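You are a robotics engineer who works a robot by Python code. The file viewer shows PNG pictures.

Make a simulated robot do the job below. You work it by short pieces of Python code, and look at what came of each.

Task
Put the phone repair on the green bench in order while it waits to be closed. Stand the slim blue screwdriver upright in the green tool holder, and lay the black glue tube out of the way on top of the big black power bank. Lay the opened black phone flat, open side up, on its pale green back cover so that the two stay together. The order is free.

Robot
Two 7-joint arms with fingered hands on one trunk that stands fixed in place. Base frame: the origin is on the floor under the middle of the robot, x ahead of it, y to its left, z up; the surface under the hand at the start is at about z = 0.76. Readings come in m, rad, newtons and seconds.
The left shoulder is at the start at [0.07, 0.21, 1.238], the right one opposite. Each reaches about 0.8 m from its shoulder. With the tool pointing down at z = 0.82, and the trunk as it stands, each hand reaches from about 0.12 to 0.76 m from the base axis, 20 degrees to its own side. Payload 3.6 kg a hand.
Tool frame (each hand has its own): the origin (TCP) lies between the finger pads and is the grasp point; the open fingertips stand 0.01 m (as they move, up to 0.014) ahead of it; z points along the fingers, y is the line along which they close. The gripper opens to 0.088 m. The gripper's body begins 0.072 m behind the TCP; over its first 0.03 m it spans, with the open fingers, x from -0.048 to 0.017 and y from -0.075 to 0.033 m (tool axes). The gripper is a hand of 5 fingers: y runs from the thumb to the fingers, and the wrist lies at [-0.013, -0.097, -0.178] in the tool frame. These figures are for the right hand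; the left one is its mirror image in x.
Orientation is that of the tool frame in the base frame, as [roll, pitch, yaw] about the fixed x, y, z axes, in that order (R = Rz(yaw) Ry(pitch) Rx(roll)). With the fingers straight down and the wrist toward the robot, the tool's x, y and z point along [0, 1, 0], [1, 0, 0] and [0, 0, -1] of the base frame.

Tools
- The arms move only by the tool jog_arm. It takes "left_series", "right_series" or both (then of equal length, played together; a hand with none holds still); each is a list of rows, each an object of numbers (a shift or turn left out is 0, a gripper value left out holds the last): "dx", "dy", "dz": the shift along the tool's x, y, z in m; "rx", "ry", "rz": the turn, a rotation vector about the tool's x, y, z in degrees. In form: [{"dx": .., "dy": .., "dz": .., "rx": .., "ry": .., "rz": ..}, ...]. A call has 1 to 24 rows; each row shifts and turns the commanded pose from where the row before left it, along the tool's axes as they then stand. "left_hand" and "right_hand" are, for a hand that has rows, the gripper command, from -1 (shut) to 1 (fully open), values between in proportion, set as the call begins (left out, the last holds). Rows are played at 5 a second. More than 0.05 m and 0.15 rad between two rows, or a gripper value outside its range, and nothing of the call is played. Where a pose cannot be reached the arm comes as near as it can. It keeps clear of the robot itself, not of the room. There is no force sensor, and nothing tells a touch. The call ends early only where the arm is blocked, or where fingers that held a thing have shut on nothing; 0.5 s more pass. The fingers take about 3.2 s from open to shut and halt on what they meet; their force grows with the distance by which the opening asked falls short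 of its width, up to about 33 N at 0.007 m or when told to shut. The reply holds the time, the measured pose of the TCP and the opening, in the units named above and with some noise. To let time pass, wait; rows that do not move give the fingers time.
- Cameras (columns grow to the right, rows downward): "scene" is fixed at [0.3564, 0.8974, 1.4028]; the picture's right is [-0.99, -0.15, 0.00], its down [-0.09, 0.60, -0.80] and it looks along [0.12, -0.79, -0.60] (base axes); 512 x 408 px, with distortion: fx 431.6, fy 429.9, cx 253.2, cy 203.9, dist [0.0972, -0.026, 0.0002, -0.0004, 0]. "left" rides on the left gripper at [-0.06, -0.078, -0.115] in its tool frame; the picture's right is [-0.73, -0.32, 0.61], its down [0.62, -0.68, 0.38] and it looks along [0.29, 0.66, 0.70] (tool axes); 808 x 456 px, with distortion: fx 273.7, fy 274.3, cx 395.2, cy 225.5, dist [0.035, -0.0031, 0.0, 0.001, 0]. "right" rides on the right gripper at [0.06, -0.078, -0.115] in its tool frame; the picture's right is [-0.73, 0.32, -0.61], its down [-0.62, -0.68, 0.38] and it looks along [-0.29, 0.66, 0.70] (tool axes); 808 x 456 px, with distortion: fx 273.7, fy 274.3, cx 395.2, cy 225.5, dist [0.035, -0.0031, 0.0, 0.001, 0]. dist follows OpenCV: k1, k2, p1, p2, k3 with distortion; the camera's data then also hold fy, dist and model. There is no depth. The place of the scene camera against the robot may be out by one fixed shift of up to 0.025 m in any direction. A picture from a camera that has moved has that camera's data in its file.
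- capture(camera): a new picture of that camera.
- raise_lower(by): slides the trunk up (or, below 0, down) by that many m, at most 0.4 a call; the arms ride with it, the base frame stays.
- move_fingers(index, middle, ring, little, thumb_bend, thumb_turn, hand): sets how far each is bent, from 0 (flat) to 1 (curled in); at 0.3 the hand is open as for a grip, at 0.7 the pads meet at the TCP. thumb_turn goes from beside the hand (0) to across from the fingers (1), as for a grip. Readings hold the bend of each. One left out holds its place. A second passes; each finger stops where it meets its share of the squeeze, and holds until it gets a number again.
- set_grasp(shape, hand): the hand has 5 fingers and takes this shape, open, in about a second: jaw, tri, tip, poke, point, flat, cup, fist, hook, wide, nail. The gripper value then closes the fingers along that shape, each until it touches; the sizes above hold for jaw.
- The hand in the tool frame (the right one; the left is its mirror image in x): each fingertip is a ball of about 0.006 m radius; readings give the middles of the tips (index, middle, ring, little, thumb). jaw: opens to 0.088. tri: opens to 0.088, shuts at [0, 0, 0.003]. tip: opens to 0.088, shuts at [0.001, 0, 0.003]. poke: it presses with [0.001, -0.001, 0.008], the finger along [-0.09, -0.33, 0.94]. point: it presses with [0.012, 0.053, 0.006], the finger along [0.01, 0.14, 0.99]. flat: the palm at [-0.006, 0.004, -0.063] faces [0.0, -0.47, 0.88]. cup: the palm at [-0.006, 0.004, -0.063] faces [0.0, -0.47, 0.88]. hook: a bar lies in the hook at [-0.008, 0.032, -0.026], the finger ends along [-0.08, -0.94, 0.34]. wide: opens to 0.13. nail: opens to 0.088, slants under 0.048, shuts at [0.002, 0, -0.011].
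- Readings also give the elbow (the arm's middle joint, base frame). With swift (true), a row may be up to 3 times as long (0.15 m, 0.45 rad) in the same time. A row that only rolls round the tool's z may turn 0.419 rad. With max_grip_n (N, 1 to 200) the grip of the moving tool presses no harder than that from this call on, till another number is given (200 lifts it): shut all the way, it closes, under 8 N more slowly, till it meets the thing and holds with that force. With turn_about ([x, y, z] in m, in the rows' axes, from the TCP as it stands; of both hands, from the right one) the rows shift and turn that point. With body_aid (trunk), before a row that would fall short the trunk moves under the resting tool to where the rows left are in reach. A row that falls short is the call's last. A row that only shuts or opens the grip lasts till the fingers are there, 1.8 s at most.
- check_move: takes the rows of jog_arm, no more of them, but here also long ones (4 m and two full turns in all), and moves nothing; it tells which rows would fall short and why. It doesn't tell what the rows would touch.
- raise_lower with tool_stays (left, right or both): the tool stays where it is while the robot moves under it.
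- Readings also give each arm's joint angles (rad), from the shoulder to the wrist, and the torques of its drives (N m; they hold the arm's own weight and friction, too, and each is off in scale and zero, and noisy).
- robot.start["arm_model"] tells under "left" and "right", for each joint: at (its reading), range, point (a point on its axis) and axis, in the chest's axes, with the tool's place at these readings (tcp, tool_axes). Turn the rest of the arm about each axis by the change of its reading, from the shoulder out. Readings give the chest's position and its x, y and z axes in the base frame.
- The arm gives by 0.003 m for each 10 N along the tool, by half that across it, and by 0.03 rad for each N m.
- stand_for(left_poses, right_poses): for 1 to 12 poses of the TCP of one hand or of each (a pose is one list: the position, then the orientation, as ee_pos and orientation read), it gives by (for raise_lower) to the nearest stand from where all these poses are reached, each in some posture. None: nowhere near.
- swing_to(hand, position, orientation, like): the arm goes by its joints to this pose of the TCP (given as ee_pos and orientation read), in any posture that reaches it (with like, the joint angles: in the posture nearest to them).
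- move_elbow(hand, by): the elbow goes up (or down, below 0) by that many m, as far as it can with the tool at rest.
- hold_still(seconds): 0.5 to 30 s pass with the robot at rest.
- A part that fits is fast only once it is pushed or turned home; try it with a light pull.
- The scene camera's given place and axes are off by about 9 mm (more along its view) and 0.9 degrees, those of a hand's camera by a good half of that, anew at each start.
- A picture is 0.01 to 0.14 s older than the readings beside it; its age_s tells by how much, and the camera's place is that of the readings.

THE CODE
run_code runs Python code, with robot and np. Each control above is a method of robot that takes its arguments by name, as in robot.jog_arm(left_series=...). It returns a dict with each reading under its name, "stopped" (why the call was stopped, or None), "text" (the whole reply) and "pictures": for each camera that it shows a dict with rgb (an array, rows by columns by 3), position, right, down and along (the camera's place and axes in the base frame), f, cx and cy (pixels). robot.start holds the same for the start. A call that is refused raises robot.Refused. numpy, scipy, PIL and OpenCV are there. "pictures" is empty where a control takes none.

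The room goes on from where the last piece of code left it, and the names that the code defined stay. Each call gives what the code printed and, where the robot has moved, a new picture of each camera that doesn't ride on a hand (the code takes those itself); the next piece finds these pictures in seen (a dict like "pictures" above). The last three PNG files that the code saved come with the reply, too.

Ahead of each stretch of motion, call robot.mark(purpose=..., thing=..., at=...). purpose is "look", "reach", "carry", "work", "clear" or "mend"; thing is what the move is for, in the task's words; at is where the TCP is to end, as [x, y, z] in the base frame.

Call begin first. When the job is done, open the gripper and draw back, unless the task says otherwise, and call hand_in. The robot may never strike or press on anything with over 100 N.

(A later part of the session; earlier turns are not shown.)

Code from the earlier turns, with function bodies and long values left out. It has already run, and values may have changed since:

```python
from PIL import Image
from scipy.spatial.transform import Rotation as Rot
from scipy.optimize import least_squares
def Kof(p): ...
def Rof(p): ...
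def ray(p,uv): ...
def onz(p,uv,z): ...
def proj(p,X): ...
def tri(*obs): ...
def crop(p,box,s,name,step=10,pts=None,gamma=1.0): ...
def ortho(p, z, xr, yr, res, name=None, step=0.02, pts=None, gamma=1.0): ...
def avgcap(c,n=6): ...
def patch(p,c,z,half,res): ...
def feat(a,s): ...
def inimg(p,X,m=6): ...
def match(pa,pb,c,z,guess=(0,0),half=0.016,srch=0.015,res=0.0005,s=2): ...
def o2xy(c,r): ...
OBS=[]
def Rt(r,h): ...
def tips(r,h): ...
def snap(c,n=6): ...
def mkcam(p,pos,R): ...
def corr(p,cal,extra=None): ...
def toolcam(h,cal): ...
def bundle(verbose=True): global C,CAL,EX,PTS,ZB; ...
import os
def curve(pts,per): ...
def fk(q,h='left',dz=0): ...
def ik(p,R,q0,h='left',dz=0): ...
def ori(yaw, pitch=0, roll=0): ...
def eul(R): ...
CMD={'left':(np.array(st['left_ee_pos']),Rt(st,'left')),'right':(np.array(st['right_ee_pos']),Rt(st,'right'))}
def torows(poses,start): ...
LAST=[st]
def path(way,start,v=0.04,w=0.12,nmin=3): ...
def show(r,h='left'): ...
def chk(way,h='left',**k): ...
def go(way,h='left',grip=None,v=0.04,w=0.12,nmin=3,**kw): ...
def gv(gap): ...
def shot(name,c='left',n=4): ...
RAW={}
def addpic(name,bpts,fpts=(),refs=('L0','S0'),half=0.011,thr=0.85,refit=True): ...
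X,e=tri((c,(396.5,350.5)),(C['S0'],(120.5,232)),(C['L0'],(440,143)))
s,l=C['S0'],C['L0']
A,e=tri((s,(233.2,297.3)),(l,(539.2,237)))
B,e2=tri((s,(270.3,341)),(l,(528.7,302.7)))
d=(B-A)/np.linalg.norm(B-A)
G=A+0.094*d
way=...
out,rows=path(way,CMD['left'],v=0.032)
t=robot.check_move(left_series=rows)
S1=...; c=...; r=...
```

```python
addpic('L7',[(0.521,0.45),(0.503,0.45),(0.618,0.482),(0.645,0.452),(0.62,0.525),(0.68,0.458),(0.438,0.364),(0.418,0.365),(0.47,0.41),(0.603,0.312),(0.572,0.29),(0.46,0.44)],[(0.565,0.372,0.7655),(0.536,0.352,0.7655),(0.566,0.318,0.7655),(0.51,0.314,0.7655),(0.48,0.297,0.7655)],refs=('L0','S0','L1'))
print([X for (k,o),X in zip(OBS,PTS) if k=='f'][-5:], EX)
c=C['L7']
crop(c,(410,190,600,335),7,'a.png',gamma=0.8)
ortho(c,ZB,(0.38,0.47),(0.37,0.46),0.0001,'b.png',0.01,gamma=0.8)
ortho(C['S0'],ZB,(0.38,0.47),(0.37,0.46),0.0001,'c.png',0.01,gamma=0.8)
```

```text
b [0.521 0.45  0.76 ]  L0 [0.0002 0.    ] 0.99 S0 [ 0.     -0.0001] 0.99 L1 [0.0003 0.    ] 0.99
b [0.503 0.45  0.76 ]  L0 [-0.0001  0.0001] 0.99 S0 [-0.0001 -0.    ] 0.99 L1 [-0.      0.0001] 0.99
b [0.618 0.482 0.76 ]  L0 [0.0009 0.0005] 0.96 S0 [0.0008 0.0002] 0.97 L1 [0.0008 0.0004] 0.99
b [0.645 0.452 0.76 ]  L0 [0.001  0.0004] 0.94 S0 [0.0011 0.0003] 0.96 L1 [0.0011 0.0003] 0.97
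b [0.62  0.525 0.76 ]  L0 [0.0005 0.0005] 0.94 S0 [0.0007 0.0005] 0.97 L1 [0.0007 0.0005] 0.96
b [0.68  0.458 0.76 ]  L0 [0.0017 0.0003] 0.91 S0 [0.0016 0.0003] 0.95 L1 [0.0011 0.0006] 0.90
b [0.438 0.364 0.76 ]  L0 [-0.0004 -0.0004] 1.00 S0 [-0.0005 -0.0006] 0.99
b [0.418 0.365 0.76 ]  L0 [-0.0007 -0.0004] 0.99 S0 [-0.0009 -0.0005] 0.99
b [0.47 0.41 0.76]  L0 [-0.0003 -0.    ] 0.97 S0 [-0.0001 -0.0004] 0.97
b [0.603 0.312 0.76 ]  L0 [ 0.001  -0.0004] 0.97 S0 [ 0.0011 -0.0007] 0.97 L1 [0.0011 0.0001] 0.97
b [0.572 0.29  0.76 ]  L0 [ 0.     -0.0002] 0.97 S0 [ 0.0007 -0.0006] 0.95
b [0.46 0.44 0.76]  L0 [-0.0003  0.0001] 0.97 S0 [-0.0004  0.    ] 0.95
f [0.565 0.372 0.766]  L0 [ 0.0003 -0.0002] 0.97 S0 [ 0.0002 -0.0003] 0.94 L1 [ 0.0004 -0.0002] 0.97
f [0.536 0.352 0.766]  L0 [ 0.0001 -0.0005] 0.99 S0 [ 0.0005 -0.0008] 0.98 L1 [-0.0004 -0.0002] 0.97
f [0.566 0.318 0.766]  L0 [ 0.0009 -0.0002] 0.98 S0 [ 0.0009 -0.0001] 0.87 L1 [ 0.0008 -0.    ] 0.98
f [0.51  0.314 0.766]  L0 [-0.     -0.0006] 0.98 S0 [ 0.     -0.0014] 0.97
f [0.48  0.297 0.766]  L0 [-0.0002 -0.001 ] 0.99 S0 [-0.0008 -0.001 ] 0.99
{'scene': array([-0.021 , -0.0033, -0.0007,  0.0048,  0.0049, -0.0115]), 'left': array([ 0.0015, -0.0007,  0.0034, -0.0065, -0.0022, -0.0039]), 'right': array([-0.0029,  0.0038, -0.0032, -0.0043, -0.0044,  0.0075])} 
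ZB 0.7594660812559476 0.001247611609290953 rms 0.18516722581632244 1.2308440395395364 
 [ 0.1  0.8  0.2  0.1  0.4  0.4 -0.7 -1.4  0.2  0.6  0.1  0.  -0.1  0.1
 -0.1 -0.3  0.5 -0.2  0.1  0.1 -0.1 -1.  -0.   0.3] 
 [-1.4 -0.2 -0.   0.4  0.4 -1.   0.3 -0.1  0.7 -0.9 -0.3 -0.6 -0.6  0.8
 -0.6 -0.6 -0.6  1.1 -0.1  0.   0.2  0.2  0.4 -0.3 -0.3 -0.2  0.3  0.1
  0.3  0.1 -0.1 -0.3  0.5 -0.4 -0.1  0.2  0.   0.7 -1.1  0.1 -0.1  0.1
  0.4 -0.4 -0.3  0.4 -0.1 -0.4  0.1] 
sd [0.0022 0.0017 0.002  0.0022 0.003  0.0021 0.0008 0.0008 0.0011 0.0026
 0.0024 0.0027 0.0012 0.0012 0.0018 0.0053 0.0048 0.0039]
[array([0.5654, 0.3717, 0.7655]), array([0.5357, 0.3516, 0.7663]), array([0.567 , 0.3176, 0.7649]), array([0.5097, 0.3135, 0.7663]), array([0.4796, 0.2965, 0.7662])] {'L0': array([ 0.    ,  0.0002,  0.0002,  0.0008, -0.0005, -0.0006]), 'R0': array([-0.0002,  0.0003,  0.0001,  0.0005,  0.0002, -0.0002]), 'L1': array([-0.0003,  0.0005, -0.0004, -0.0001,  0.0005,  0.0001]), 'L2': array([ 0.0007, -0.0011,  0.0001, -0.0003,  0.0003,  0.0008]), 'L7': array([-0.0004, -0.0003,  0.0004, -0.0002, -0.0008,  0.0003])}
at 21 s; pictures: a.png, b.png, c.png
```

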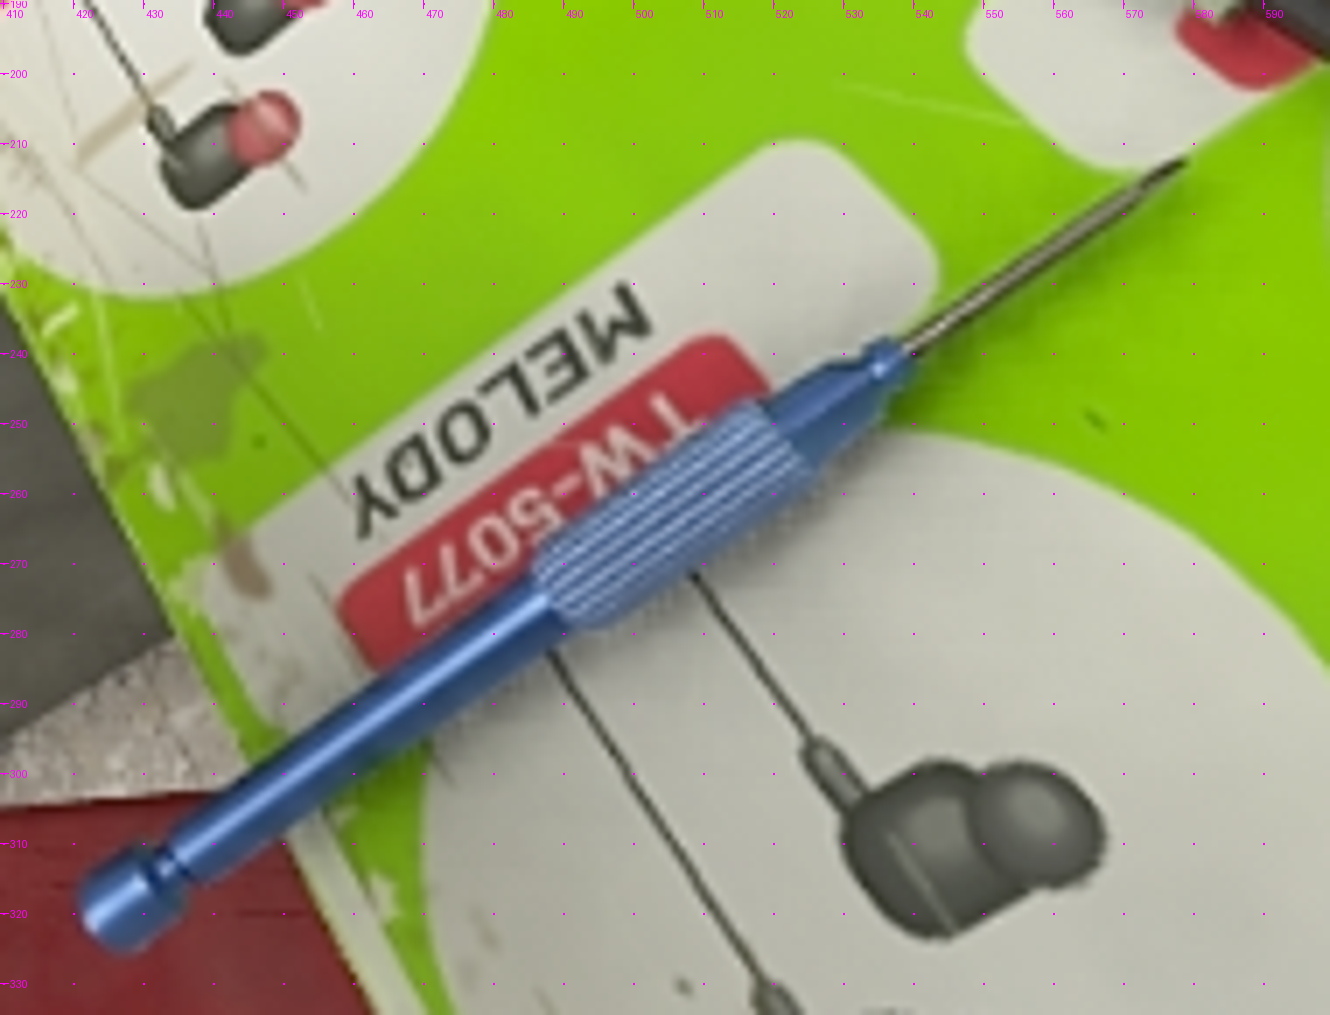

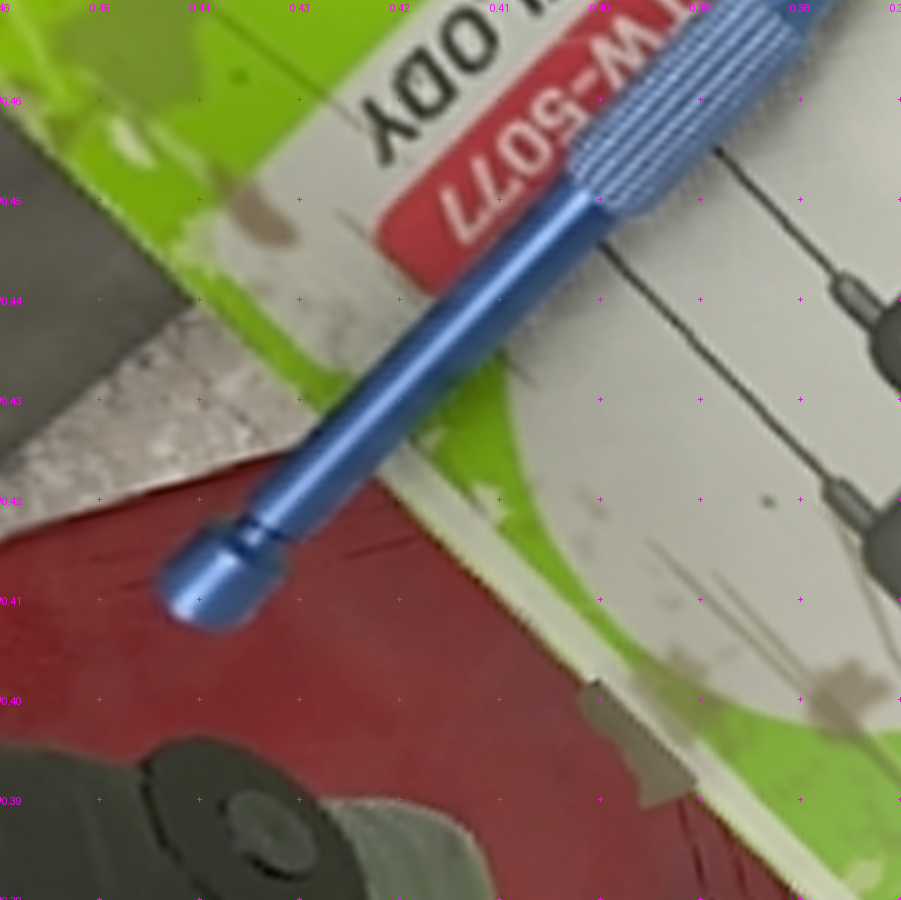

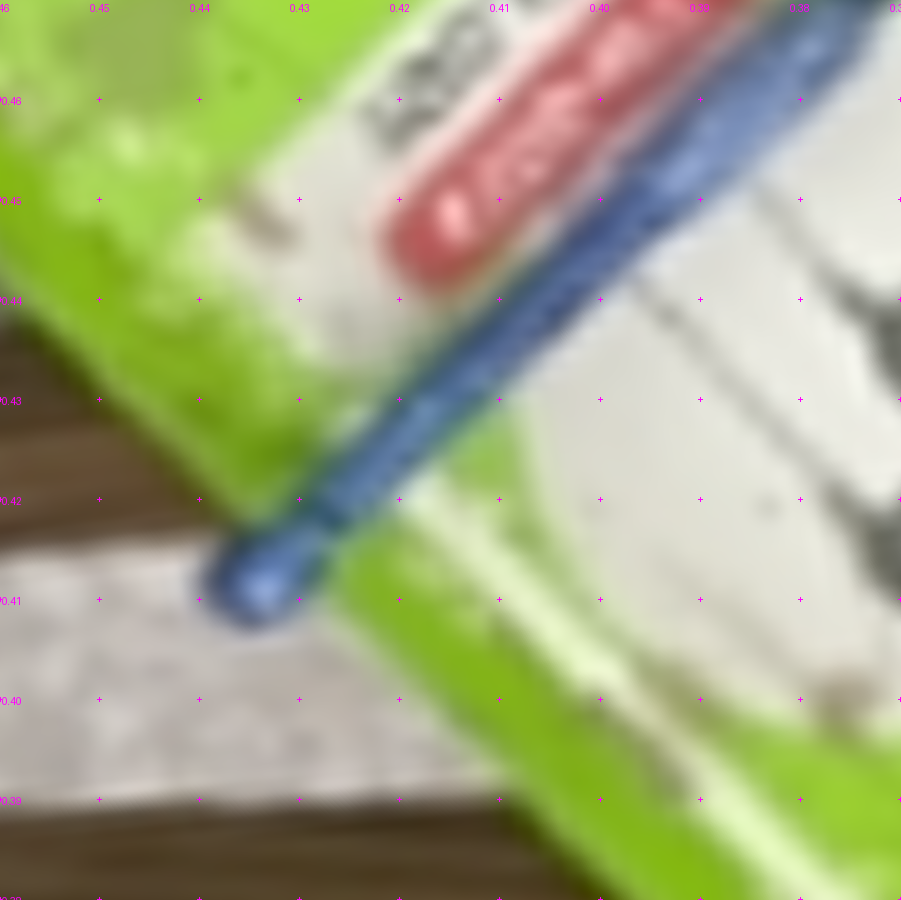

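```python
s,l=C['S0'],C['L0']
A,e=tri((s,(233.2,297.3)),(l,(539.2,237)),(c,(578.5,212.5))); B,e2=tri((s,(270.3,341)),(l,(528.7,302.7)),(c,(428.3,318))); print(A,e,B,e2,np.linalg.norm(A-B))
d=(B-A)/np.linalg.norm(B-A); yawS=np.degrees(np.arctan2(d[1],d[0]))-90; G=A+0.0925*d; print(yawS,G,(G[0]-G[1])*0.7071)
Rg=ori(yawS)
tg=G+Rg@np.array([0.002,0,0])+[0.0018,-0.0012,0]; tg[2]=0.780
r=go([(tg,Rg)],grip=gv(0.018),v=0.005)
print(tips(r,'left'))
c=shot('L8'); crop(c,(330,190,560,370),6,'a.png',gamma=0.7,pts=proj(c,tips(r,'left')))
S1=shot('S6','scene'); crop(S1,(220,280,300,360),12,'c.png',gamma=0.6,pts=proj(S1,tips(r,'left')))
```

```text
[0.4941 0.3539 0.7663] [0.0002, 0.0005, 0.0004] [0.4124 0.4361 0.7624] [0.0001, 0.0002, 0.0002] 0.11596342552804223
44.85274362011833 [0.4289 0.4195 0.7632] 0.006690190427896913
t 23.9 stopped None pos [0.4275, 0.4191, 0.7811] err [-0.0018 -0.0006  0.0011] roterr [-0.002 -0.003 -0.004] gap 0.0185 chest [0.0027, 0.0024, 1.2378]
 bend [0.72, 0.93, 0.95, 0.96, 0.5, 1.0] tips [[-0.0019, 0.0148, -0.0099], [0.0079, -0.0021, -0.0391], [0.0209, -0.0061, -0.0458], [0.0303, -0.0071, -0.0518], [-0.0016, -0.0159, -0.0113]]
 q [0.393, 1.196, -1.084, 1.792, 0.271, -1.08, 1.794] tq [6.83, 8.89, 4.11, 1.91, -0.52, -0.05, 0.05] elbow [0.1354, 0.4865, 1.118]
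[[0.4393 0.4282 0.791 ]
 [0.4204 0.4233 0.8202]
 [0.4084 0.4298 0.8268]
 [0.401  0.4358 0.8328]
 [0.4173 0.4068 0.7924]]
at 24 s; pictures: scene, a.png, c.png
```

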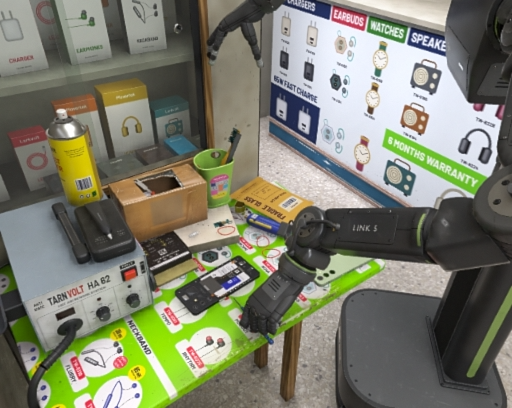

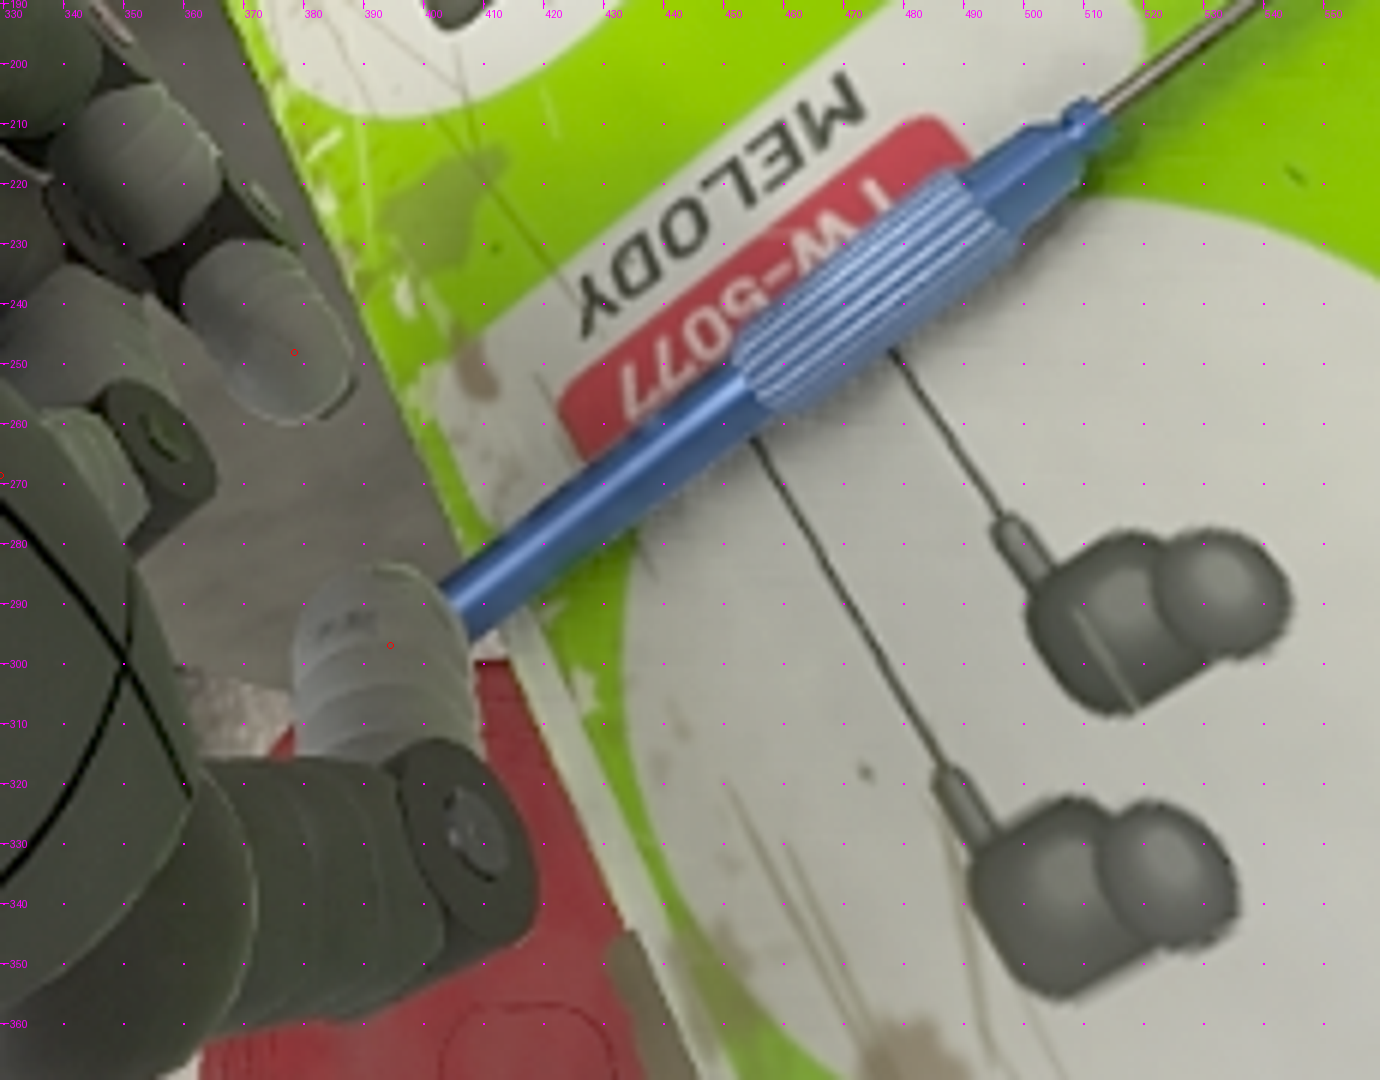

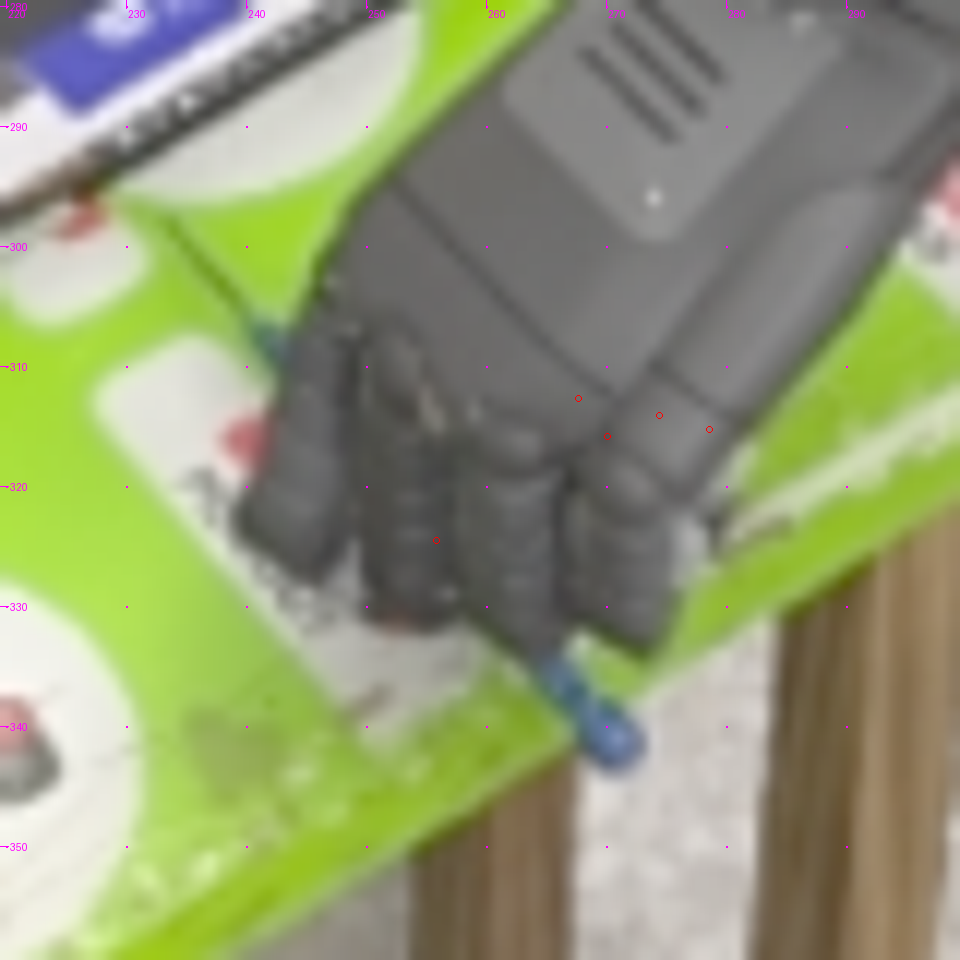

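```python
addpic('L8',[(0.521,0.45),(0.503,0.45),(0.618,0.482),(0.645,0.452),(0.62,0.525),(0.438,0.364),(0.418,0.365),(0.47,0.41),(0.603,0.312),(0.572,0.29),(0.46,0.44),(0.405,0.38)],[(0.565,0.372,0.7655),(0.536,0.352,0.7655),(0.51,0.314,0.7655),(0.48,0.297,0.7655)],refs=('L0','S0','L7'))
def toolpose(c,h='left'):
    t=toolcam(h,CAL); R=Rof(c)@Rof(t).T; return c['position']-R@t['position'],R
for n in ['L1','L2','L7','L8']:
    p,R=toolpose(C[n]); p2,R2=toolpose(corr(RAW[n],CAL)); rd=RAW[n]['rd']; print(n,p,p2,rd['left_ee_pos'],Rot.from_matrix(R@Rt(rd,'left').T).as_rotvec())
p,R=toolpose(C['L8']); c=C['L8']
X1,e=tri((c,(509.7,209.5)),(C['L7'],(535.7,241)),(C['S0'],(241.5,307.3))); print(X1,e)
X2,e=tri((c,(454,253.5)),(C['L7'],(487.3,274.5)),(C['L0'],(533.7,272))); print(X2,e)
print([R.T@(X-p) for X in (A,X1,X2,G,B)])
print(proj(toolcam('left',CAL),r['left_fingertips']))
crop(c,(330,190,560,370),6,'a.png',gamma=0.7,pts=proj(c,[A+d*t for t in np.arange(0,0.12,0.01)]))
```

```text
b [0.521 0.45  0.759]  L0 [0.001  0.0007] 0.99 S0 [0.0009 0.0006] 0.98 L7 [0.001  0.0008] 0.99
b [0.503 0.45  0.759]  L0 [0.0009 0.0006] 0.99 S0 [0.0008 0.0006] 0.99 L7 [0.0009 0.0007] 0.99
b [0.618 0.482 0.759]  L0 [0.0012 0.0008] 0.96 S0 [0.0011 0.0006] 0.97 L7 [0.001  0.0008] 0.99
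b [0.645 0.452 0.759]  L0 [0.0011 0.0008] 0.94 S0 [0.0012 0.0008] 0.96 L7 [0.0011 0.0008] 0.99
b [0.62  0.525 0.759]  L0 [0.0008 0.0007] 0.95 S0 [0.0011 0.0007] 0.97 L7 [0.001  0.0008] 0.98
b [0.438 0.364 0.759]  L0 [0.0009 0.0003] 0.99 S0 [0.0009 0.0001] 0.99 L7 [0.0011 0.0004] 0.99
b [0.418 0.365 0.759]  L0 [0.0005 0.0004] 0.99 S0 [0.0003 0.0003] 0.98 L7 [0.0008 0.0004] 0.99
b [0.47  0.41  0.759]  L0 [0.0008 0.0007] 0.94 S0 [0.0007 0.0007] 0.93 L7 [0.0008 0.0008] 0.97
b [0.46  0.44  0.759]  L0 [0.0007 0.001 ] 0.88 S0 [0.0007 0.0009] 0.83 L7 [0.001  0.0008] 0.94
b [0.405 0.38  0.759]  L0 [0.0006 0.0005] 0.98 S0 [0.0005 0.0004] 0.97 L7 [0.0008 0.0007] 0.99
f [0.565 0.372 0.766]  L0 [0.001  0.0006] 0.95 S0 [0.0009 0.0006] 0.93 L7 [0.0011 0.0006] 0.99
f [0.536 0.352 0.766]  L0 [0.0009 0.0004] 0.99 S0 [0.0013 0.0002] 0.98 L7 [0.0009 0.0007] 1.00
f [0.51  0.314 0.766]  L0 [0.001  0.0004] 0.98 S0 [ 0.0009 -0.0005] 0.97 L7 [0.001  0.0005] 0.99
{'scene': array([-0.0209, -0.003 , -0.0006,  0.0052,  0.0049, -0.0116]), 'left': array([ 0.0015, -0.0009,  0.0033, -0.0073, -0.0021, -0.0041]), 'right': array([-0.0029,  0.0038, -0.0032, -0.0044, -0.0041,  0.007 ])} 
ZB 0.759408925813728 0.0011748942221830722 rms 0.17775036022271865 1.2101632870201882 
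 [ 0.1  0.8  0.2  0.2  0.4  0.5 -0.8 -1.4  0.2  0.6  0.1  0.  -0.1  0.1
 -0.1 -0.4  0.5 -0.2  0.1  0.1 -0.1 -1.  -0.1  0.3] 
 [-1.4 -0.2 -0.   0.4  0.4 -1.   0.3 -0.2  0.7 -1.  -0.3 -0.6 -0.6  0.8
 -0.6 -0.6 -0.6  1.  -0.1  0.   0.1  0.2  0.4 -0.3 -0.4 -0.2  0.3  0.1
  0.2  0.1 -0.1 -0.4  0.5 -0.5 -0.1  0.3  0.   0.6 -1.2 -0.  -0.2  0.2
  0.4 -0.7 -0.4  0.4 -0.1 -0.5  0.   0.6  0.3  0.2 -0.   0.   0.2] 
sd [0.0021 0.0017 0.002  0.0021 0.0029 0.002  0.0008 0.0007 0.001  0.0024
 0.0022 0.0026 0.0012 0.0012 0.0018 0.0053 0.0048 0.0039]
L1 [0.5673 0.4457 0.8507] [0.5678 0.4453 0.8512] [0.568, 0.4456, 0.8515] [-0.0004  0.003   0.0003]
L2 [0.5684 0.4501 0.7697] [0.5679 0.4513 0.7697] [0.569, 0.4499, 0.7695] [ 0.0022  0.001  -0.0003]
L7 [0.4269 0.4211 0.8263] [0.4275 0.4216 0.8259] [0.4268, 0.4214, 0.8264] [ 0.0015  0.0035 -0.0003]
L8 [0.427  0.4198 0.7813] [0.4265 0.4196 0.781 ] [0.4275, 0.4191, 0.7811] [ 0.0031  0.002  -0.0001]
[0.4748 0.3738 0.7651] [0.0004, 0.0002, 0.0006]
[0.4492 0.3985 0.7652] [0.0002, 0.0004, 0.0003]
[array([-0.0941,  0.0015,  0.0149]), array([-0.0664,  0.0017,  0.0161]), array([-0.0308,  0.0009,  0.016 ]), array([-0.0016,  0.0012,  0.0181]), array([0.0218, 0.0011, 0.0189])]
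[[377.5101 250.1439]
 [328.4298 271.0648]
 [297.1029 292.1283]
 [270.3561 303.7543]
 [393.3358 299.243 ]]
at 24 s; pictures: a.png
```

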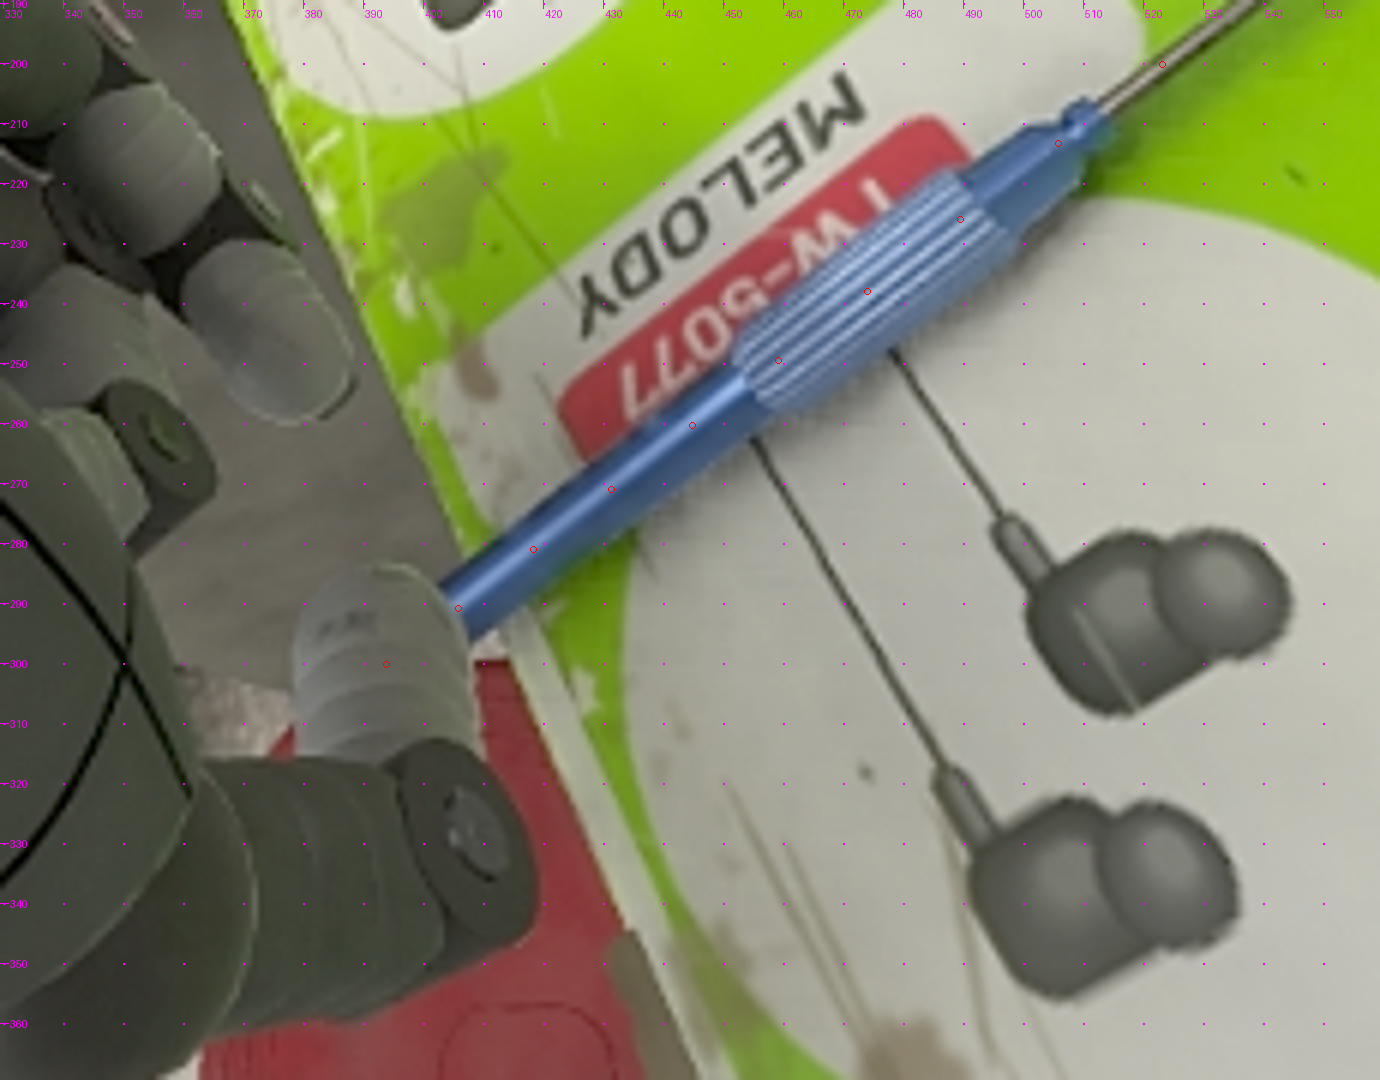

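```python
p0,R0_=CMD['left']
r=go([(p0+R0_@np.array([0,0.0015,0.0277]),R0_)],v=0.008)
print(tips(r,'left'))
c=shot('L9'); crop(c,(330,150,560,350),6,'a.png',gamma=0.7,pts=proj(c,tips(r,'left')))
print(toolpose(c)[0])
```

```text
t 25.2 stopped None pos [0.4285, 0.4218, 0.7549] err [-0.0019  0.001   0.0026] roterr [-0.    -0.004 -0.004] gap 0.0184 chest [0.0023, 0.0023, 1.2379]
 bend [0.72, 0.93, 0.95, 0.96, 0.5, 1.0] tips [[-0.0022, 0.0145, -0.011], [0.0079, -0.0021, -0.0391], [0.0209, -0.0061, -0.0458], [0.0303, -0.0071, -0.0518], [-0.0016, -0.0159, -0.0113]]
 q [0.372, 1.134, -1.091, 1.696, 0.225, -1.031, 1.803] tq [6.72, 7.7, 3.21, 2.56, -0.3, 0.21, -0.03] elbow [0.135, 0.4782, 1.0991]
[[0.4403 0.4304 0.7659]
 [0.4213 0.426  0.794 ]
 [0.4093 0.4324 0.8006]
 [0.402  0.4384 0.8066]
 [0.4183 0.4095 0.7662]]
[0.429  0.4218 0.7537]
at 25 s; pictures: scene, a.png
```

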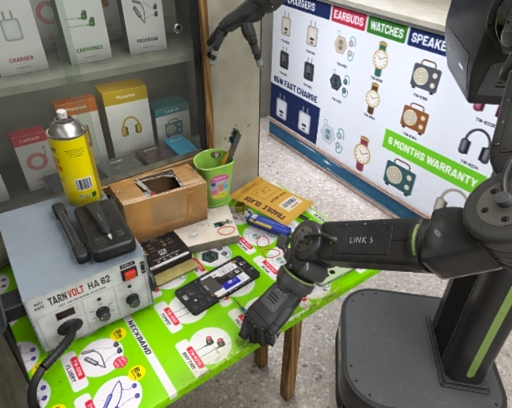

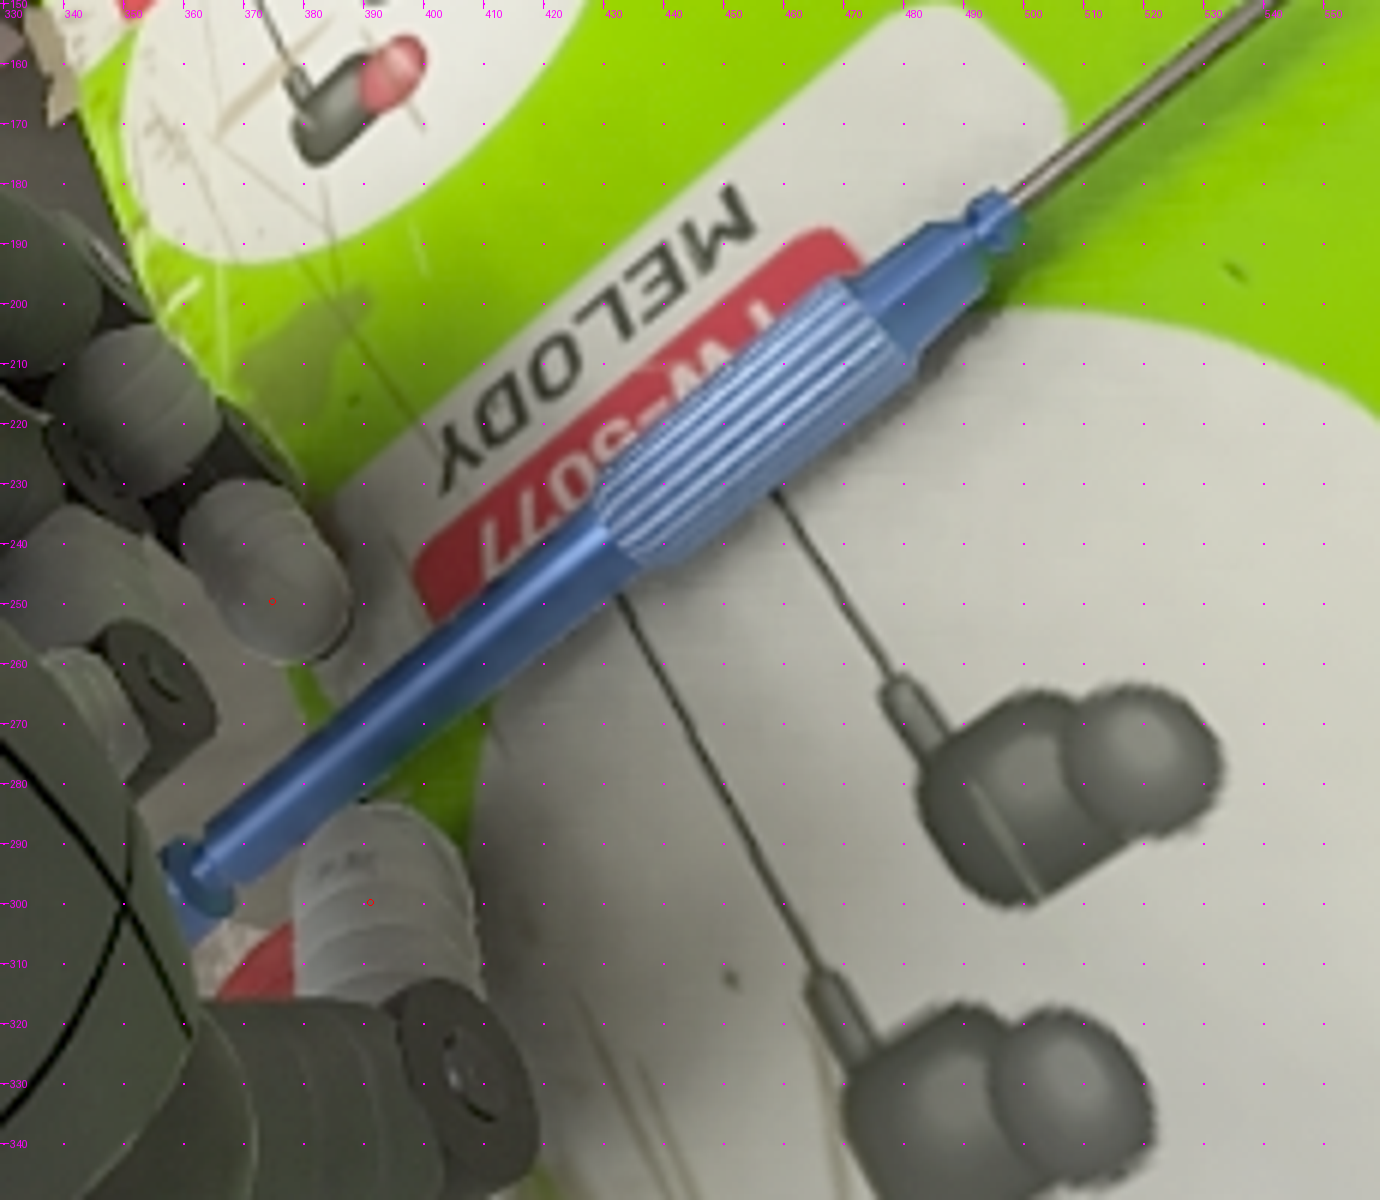

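```python
def locate(name,bpts,ref='L7',half=0.011,thr=0.85):
    c=corr(RAW[name],CAL); U=[];W=[]
    for x,y in bpts:
        X=np.array([x,y,ZB]); cs=np.array([[a*half,b*half,0] for a in(-1,1) for b in (-1,1)])
        if not inimg(c,X+cs,0): continue
        m=match(c,C[ref],X[:2],ZB,half=half,srch=0.006,res=0.0004,s=3)
        if m is not None and m[2]>thr: U.append(proj(c,X)[0]);W.append(m[0])
    U=np.array(U);W=np.array(W)
    f=lambda e:np.r_[((proj(corr(RAW[name],CAL,e),W)-U)/0.3).ravel(),e[:3]/0.001,e[3:]/0.002]
    s=least_squares(f,np.zeros(6),x_scale=0.001,loss='soft_l1'); print('locate',len(U),s.x,s.fun[:-6].std().round(2))
    return corr(RAW[name],CAL,s.x)
BP=[(0.521,0.45),(0.503,0.45),(0.618,0.482),(0.645,0.452),(0.62,0.525),(0.438,0.364),(0.418,0.365),(0.603,0.312),(0.572,0.29),(0.405,0.38),(0.61,0.41)]
c=locate('L9',BP); p,R=toolpose(c); print(p,p+np.array(r['left_fingertips'])@R.T)
a=Image.new('RGB',(1400,1100))
for i,n in enumerate(['L8','L9']):
    crop(RAW[n],(350,220,420,330),10,'t.png',gamma=0.7); a.paste(Image.open('t.png'),(700*i,0))
os.remove('t.png');a.save('a.png')
```

```text
locate 6 [-0.0008 -0.0003  0.001  -0.      0.0005  0.0012] 0.61
[0.428  0.4215 0.7547] [[0.4399 0.4302 0.7657]
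 [0.421  0.4256 0.7938]
 [0.409  0.432  0.8005]
 [0.4016 0.438  0.8065]
 [0.4179 0.4092 0.766 ]]
at 25 s; pictures: a.png
```

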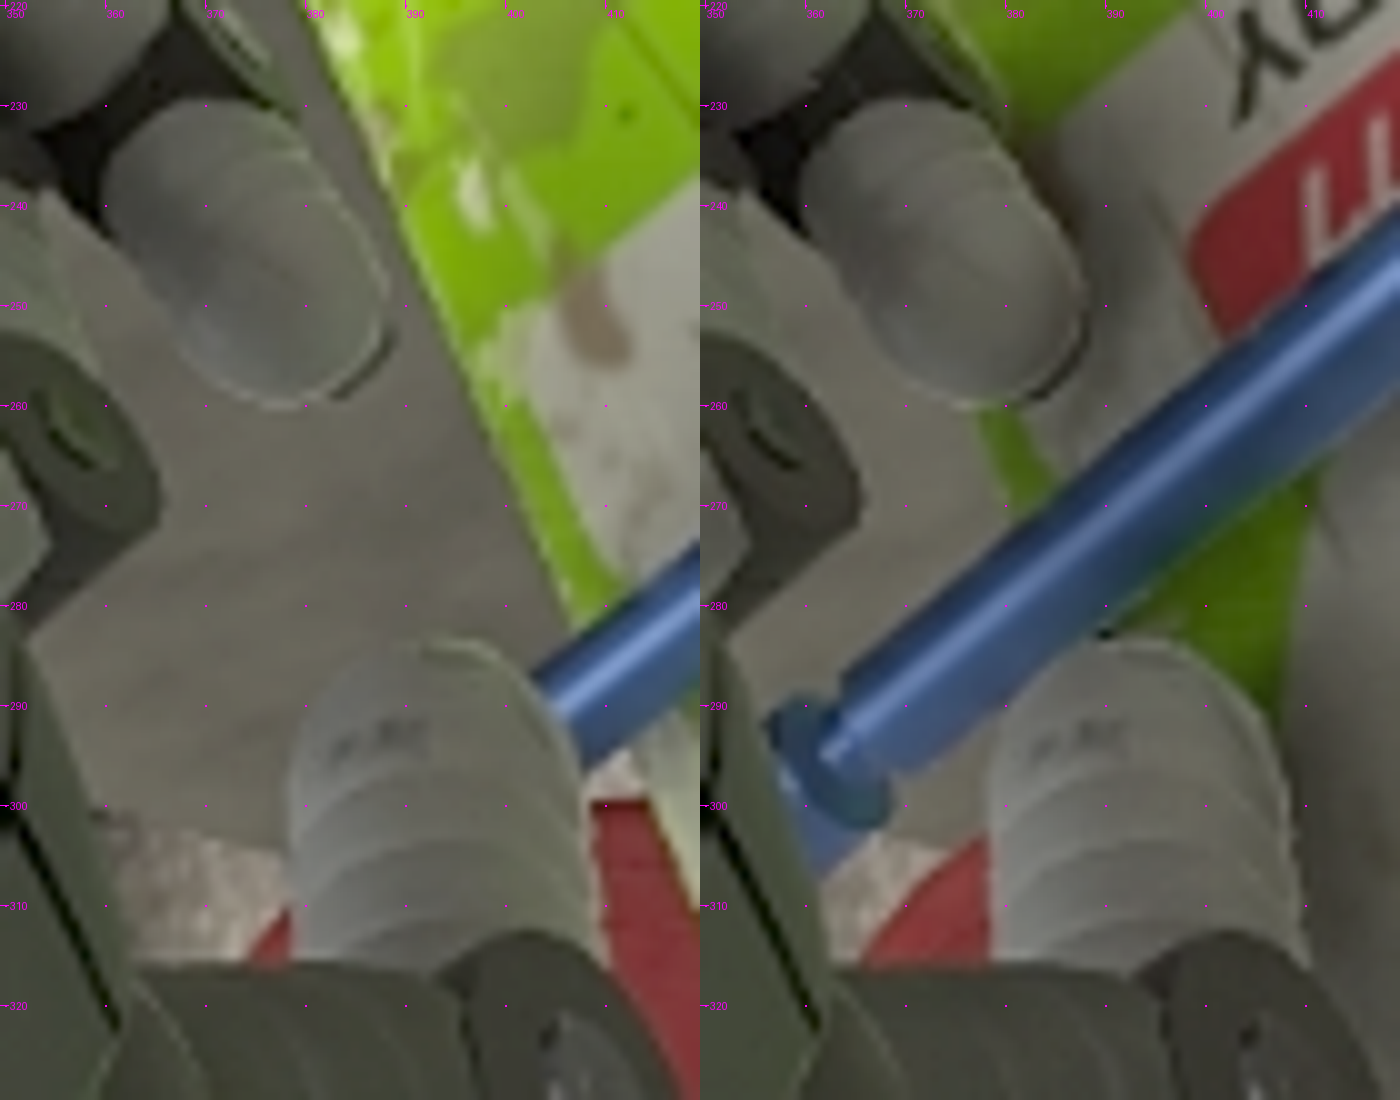

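```python
r=robot.jog_arm(left_series=[{'dz':0}],left_hand=-1,max_grip_n=5); show(r)
c=shot('L10'); crop(c,(330,120,600,350),5,'a.png',gamma=0.7,pts=proj(toolcam('left',CAL),r['left_fingertips']))
```

```text
t 26.9 stopped None pos [0.4286, 0.4215, 0.7552] err [-0.0018  0.0007  0.0029] roterr [-0.    -0.004 -0.004] gap 0.0034 chest [0.0024, 0.002, 1.2378]
 bend [0.76, 0.97, 0.98, 0.99, 0.5, 1.0] tips [[-0.0036, 0.0052, -0.0109], [0.007, -0.0032, -0.0458], [0.021, -0.0061, -0.0492], [0.0297, -0.0064, -0.0549], [-0.0014, -0.0097, -0.012]]
 q [0.372, 1.134, -1.091, 1.696, 0.223, -1.031, 1.805] tq [6.23, 8.73, 3.11, 1.9, -0.13, -0.11, -0.06] elbow [0.1352, 0.4764, 1.1013]
at 27 s; pictures: scene, a.png
```

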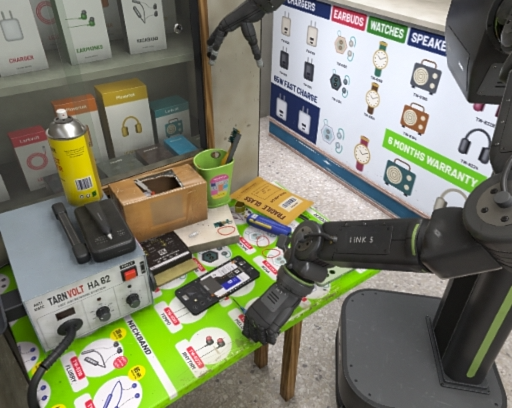

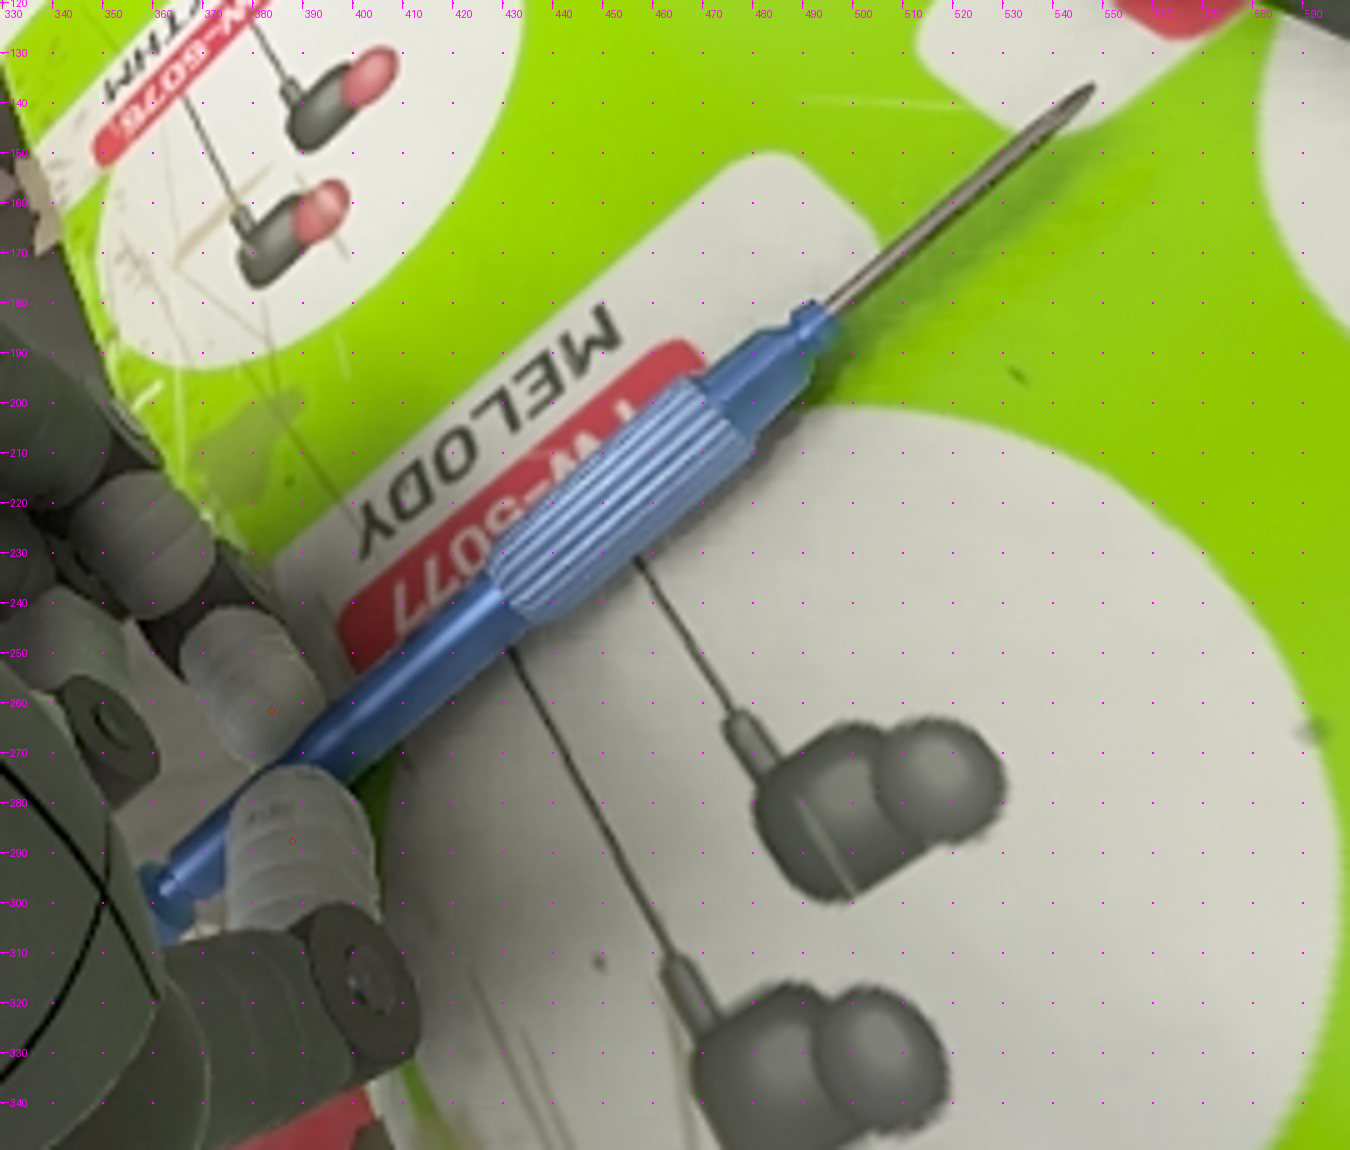

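```python
robot.mark(purpose='carry',thing='slim blue screwdriver',at=[0.615,0.065,0.915])
p0,R0_=CMD['left']
r=robot.jog_arm(left_series=[{'dz':-0.005},{'dz':-0.008},{'dz':-0.008}]); CMD['left']=(p0+R0_@[0,0,-0.021],R0_); show(r)
c=shot('L11'); crop(c,(330,120,600,350),5,'a.png',gamma=0.7,pts=proj(toolcam('left',CAL),r['left_fingertips']))
S1=shot('S7','scene'); crop(S1,(220,280,300,360),12,'c.png',gamma=0.6,pts=proj(S1,tips(r,'left')))
```

```text
t 28.0 stopped None pos [0.4299, 0.4213, 0.7733] err [-0.0005  0.0005 -0.    ] roterr [ 0.001 -0.003 -0.004] gap 0.002 chest [0.0027, 0.0024, 1.2378]
 bend [0.76, 1.0, 1.0, 1.0, 0.5, 1.0] tips [[-0.0042, 0.0036, -0.0115], [0.0068, -0.0012, -0.0477], [0.0216, -0.0046, -0.0538], [0.031, -0.0055, -0.0579], [-0.0014, -0.0097, -0.012]]
 q [0.382, 1.171, -1.075, 1.758, 0.257, -1.066, 1.787] tq [7.87, 9.78, 4.22, 2.44, -0.41, -0.17, -0.05] elbow [0.1373, 0.4822, 1.1115]
at 28 s; pictures: scene, a.png, c.png
```

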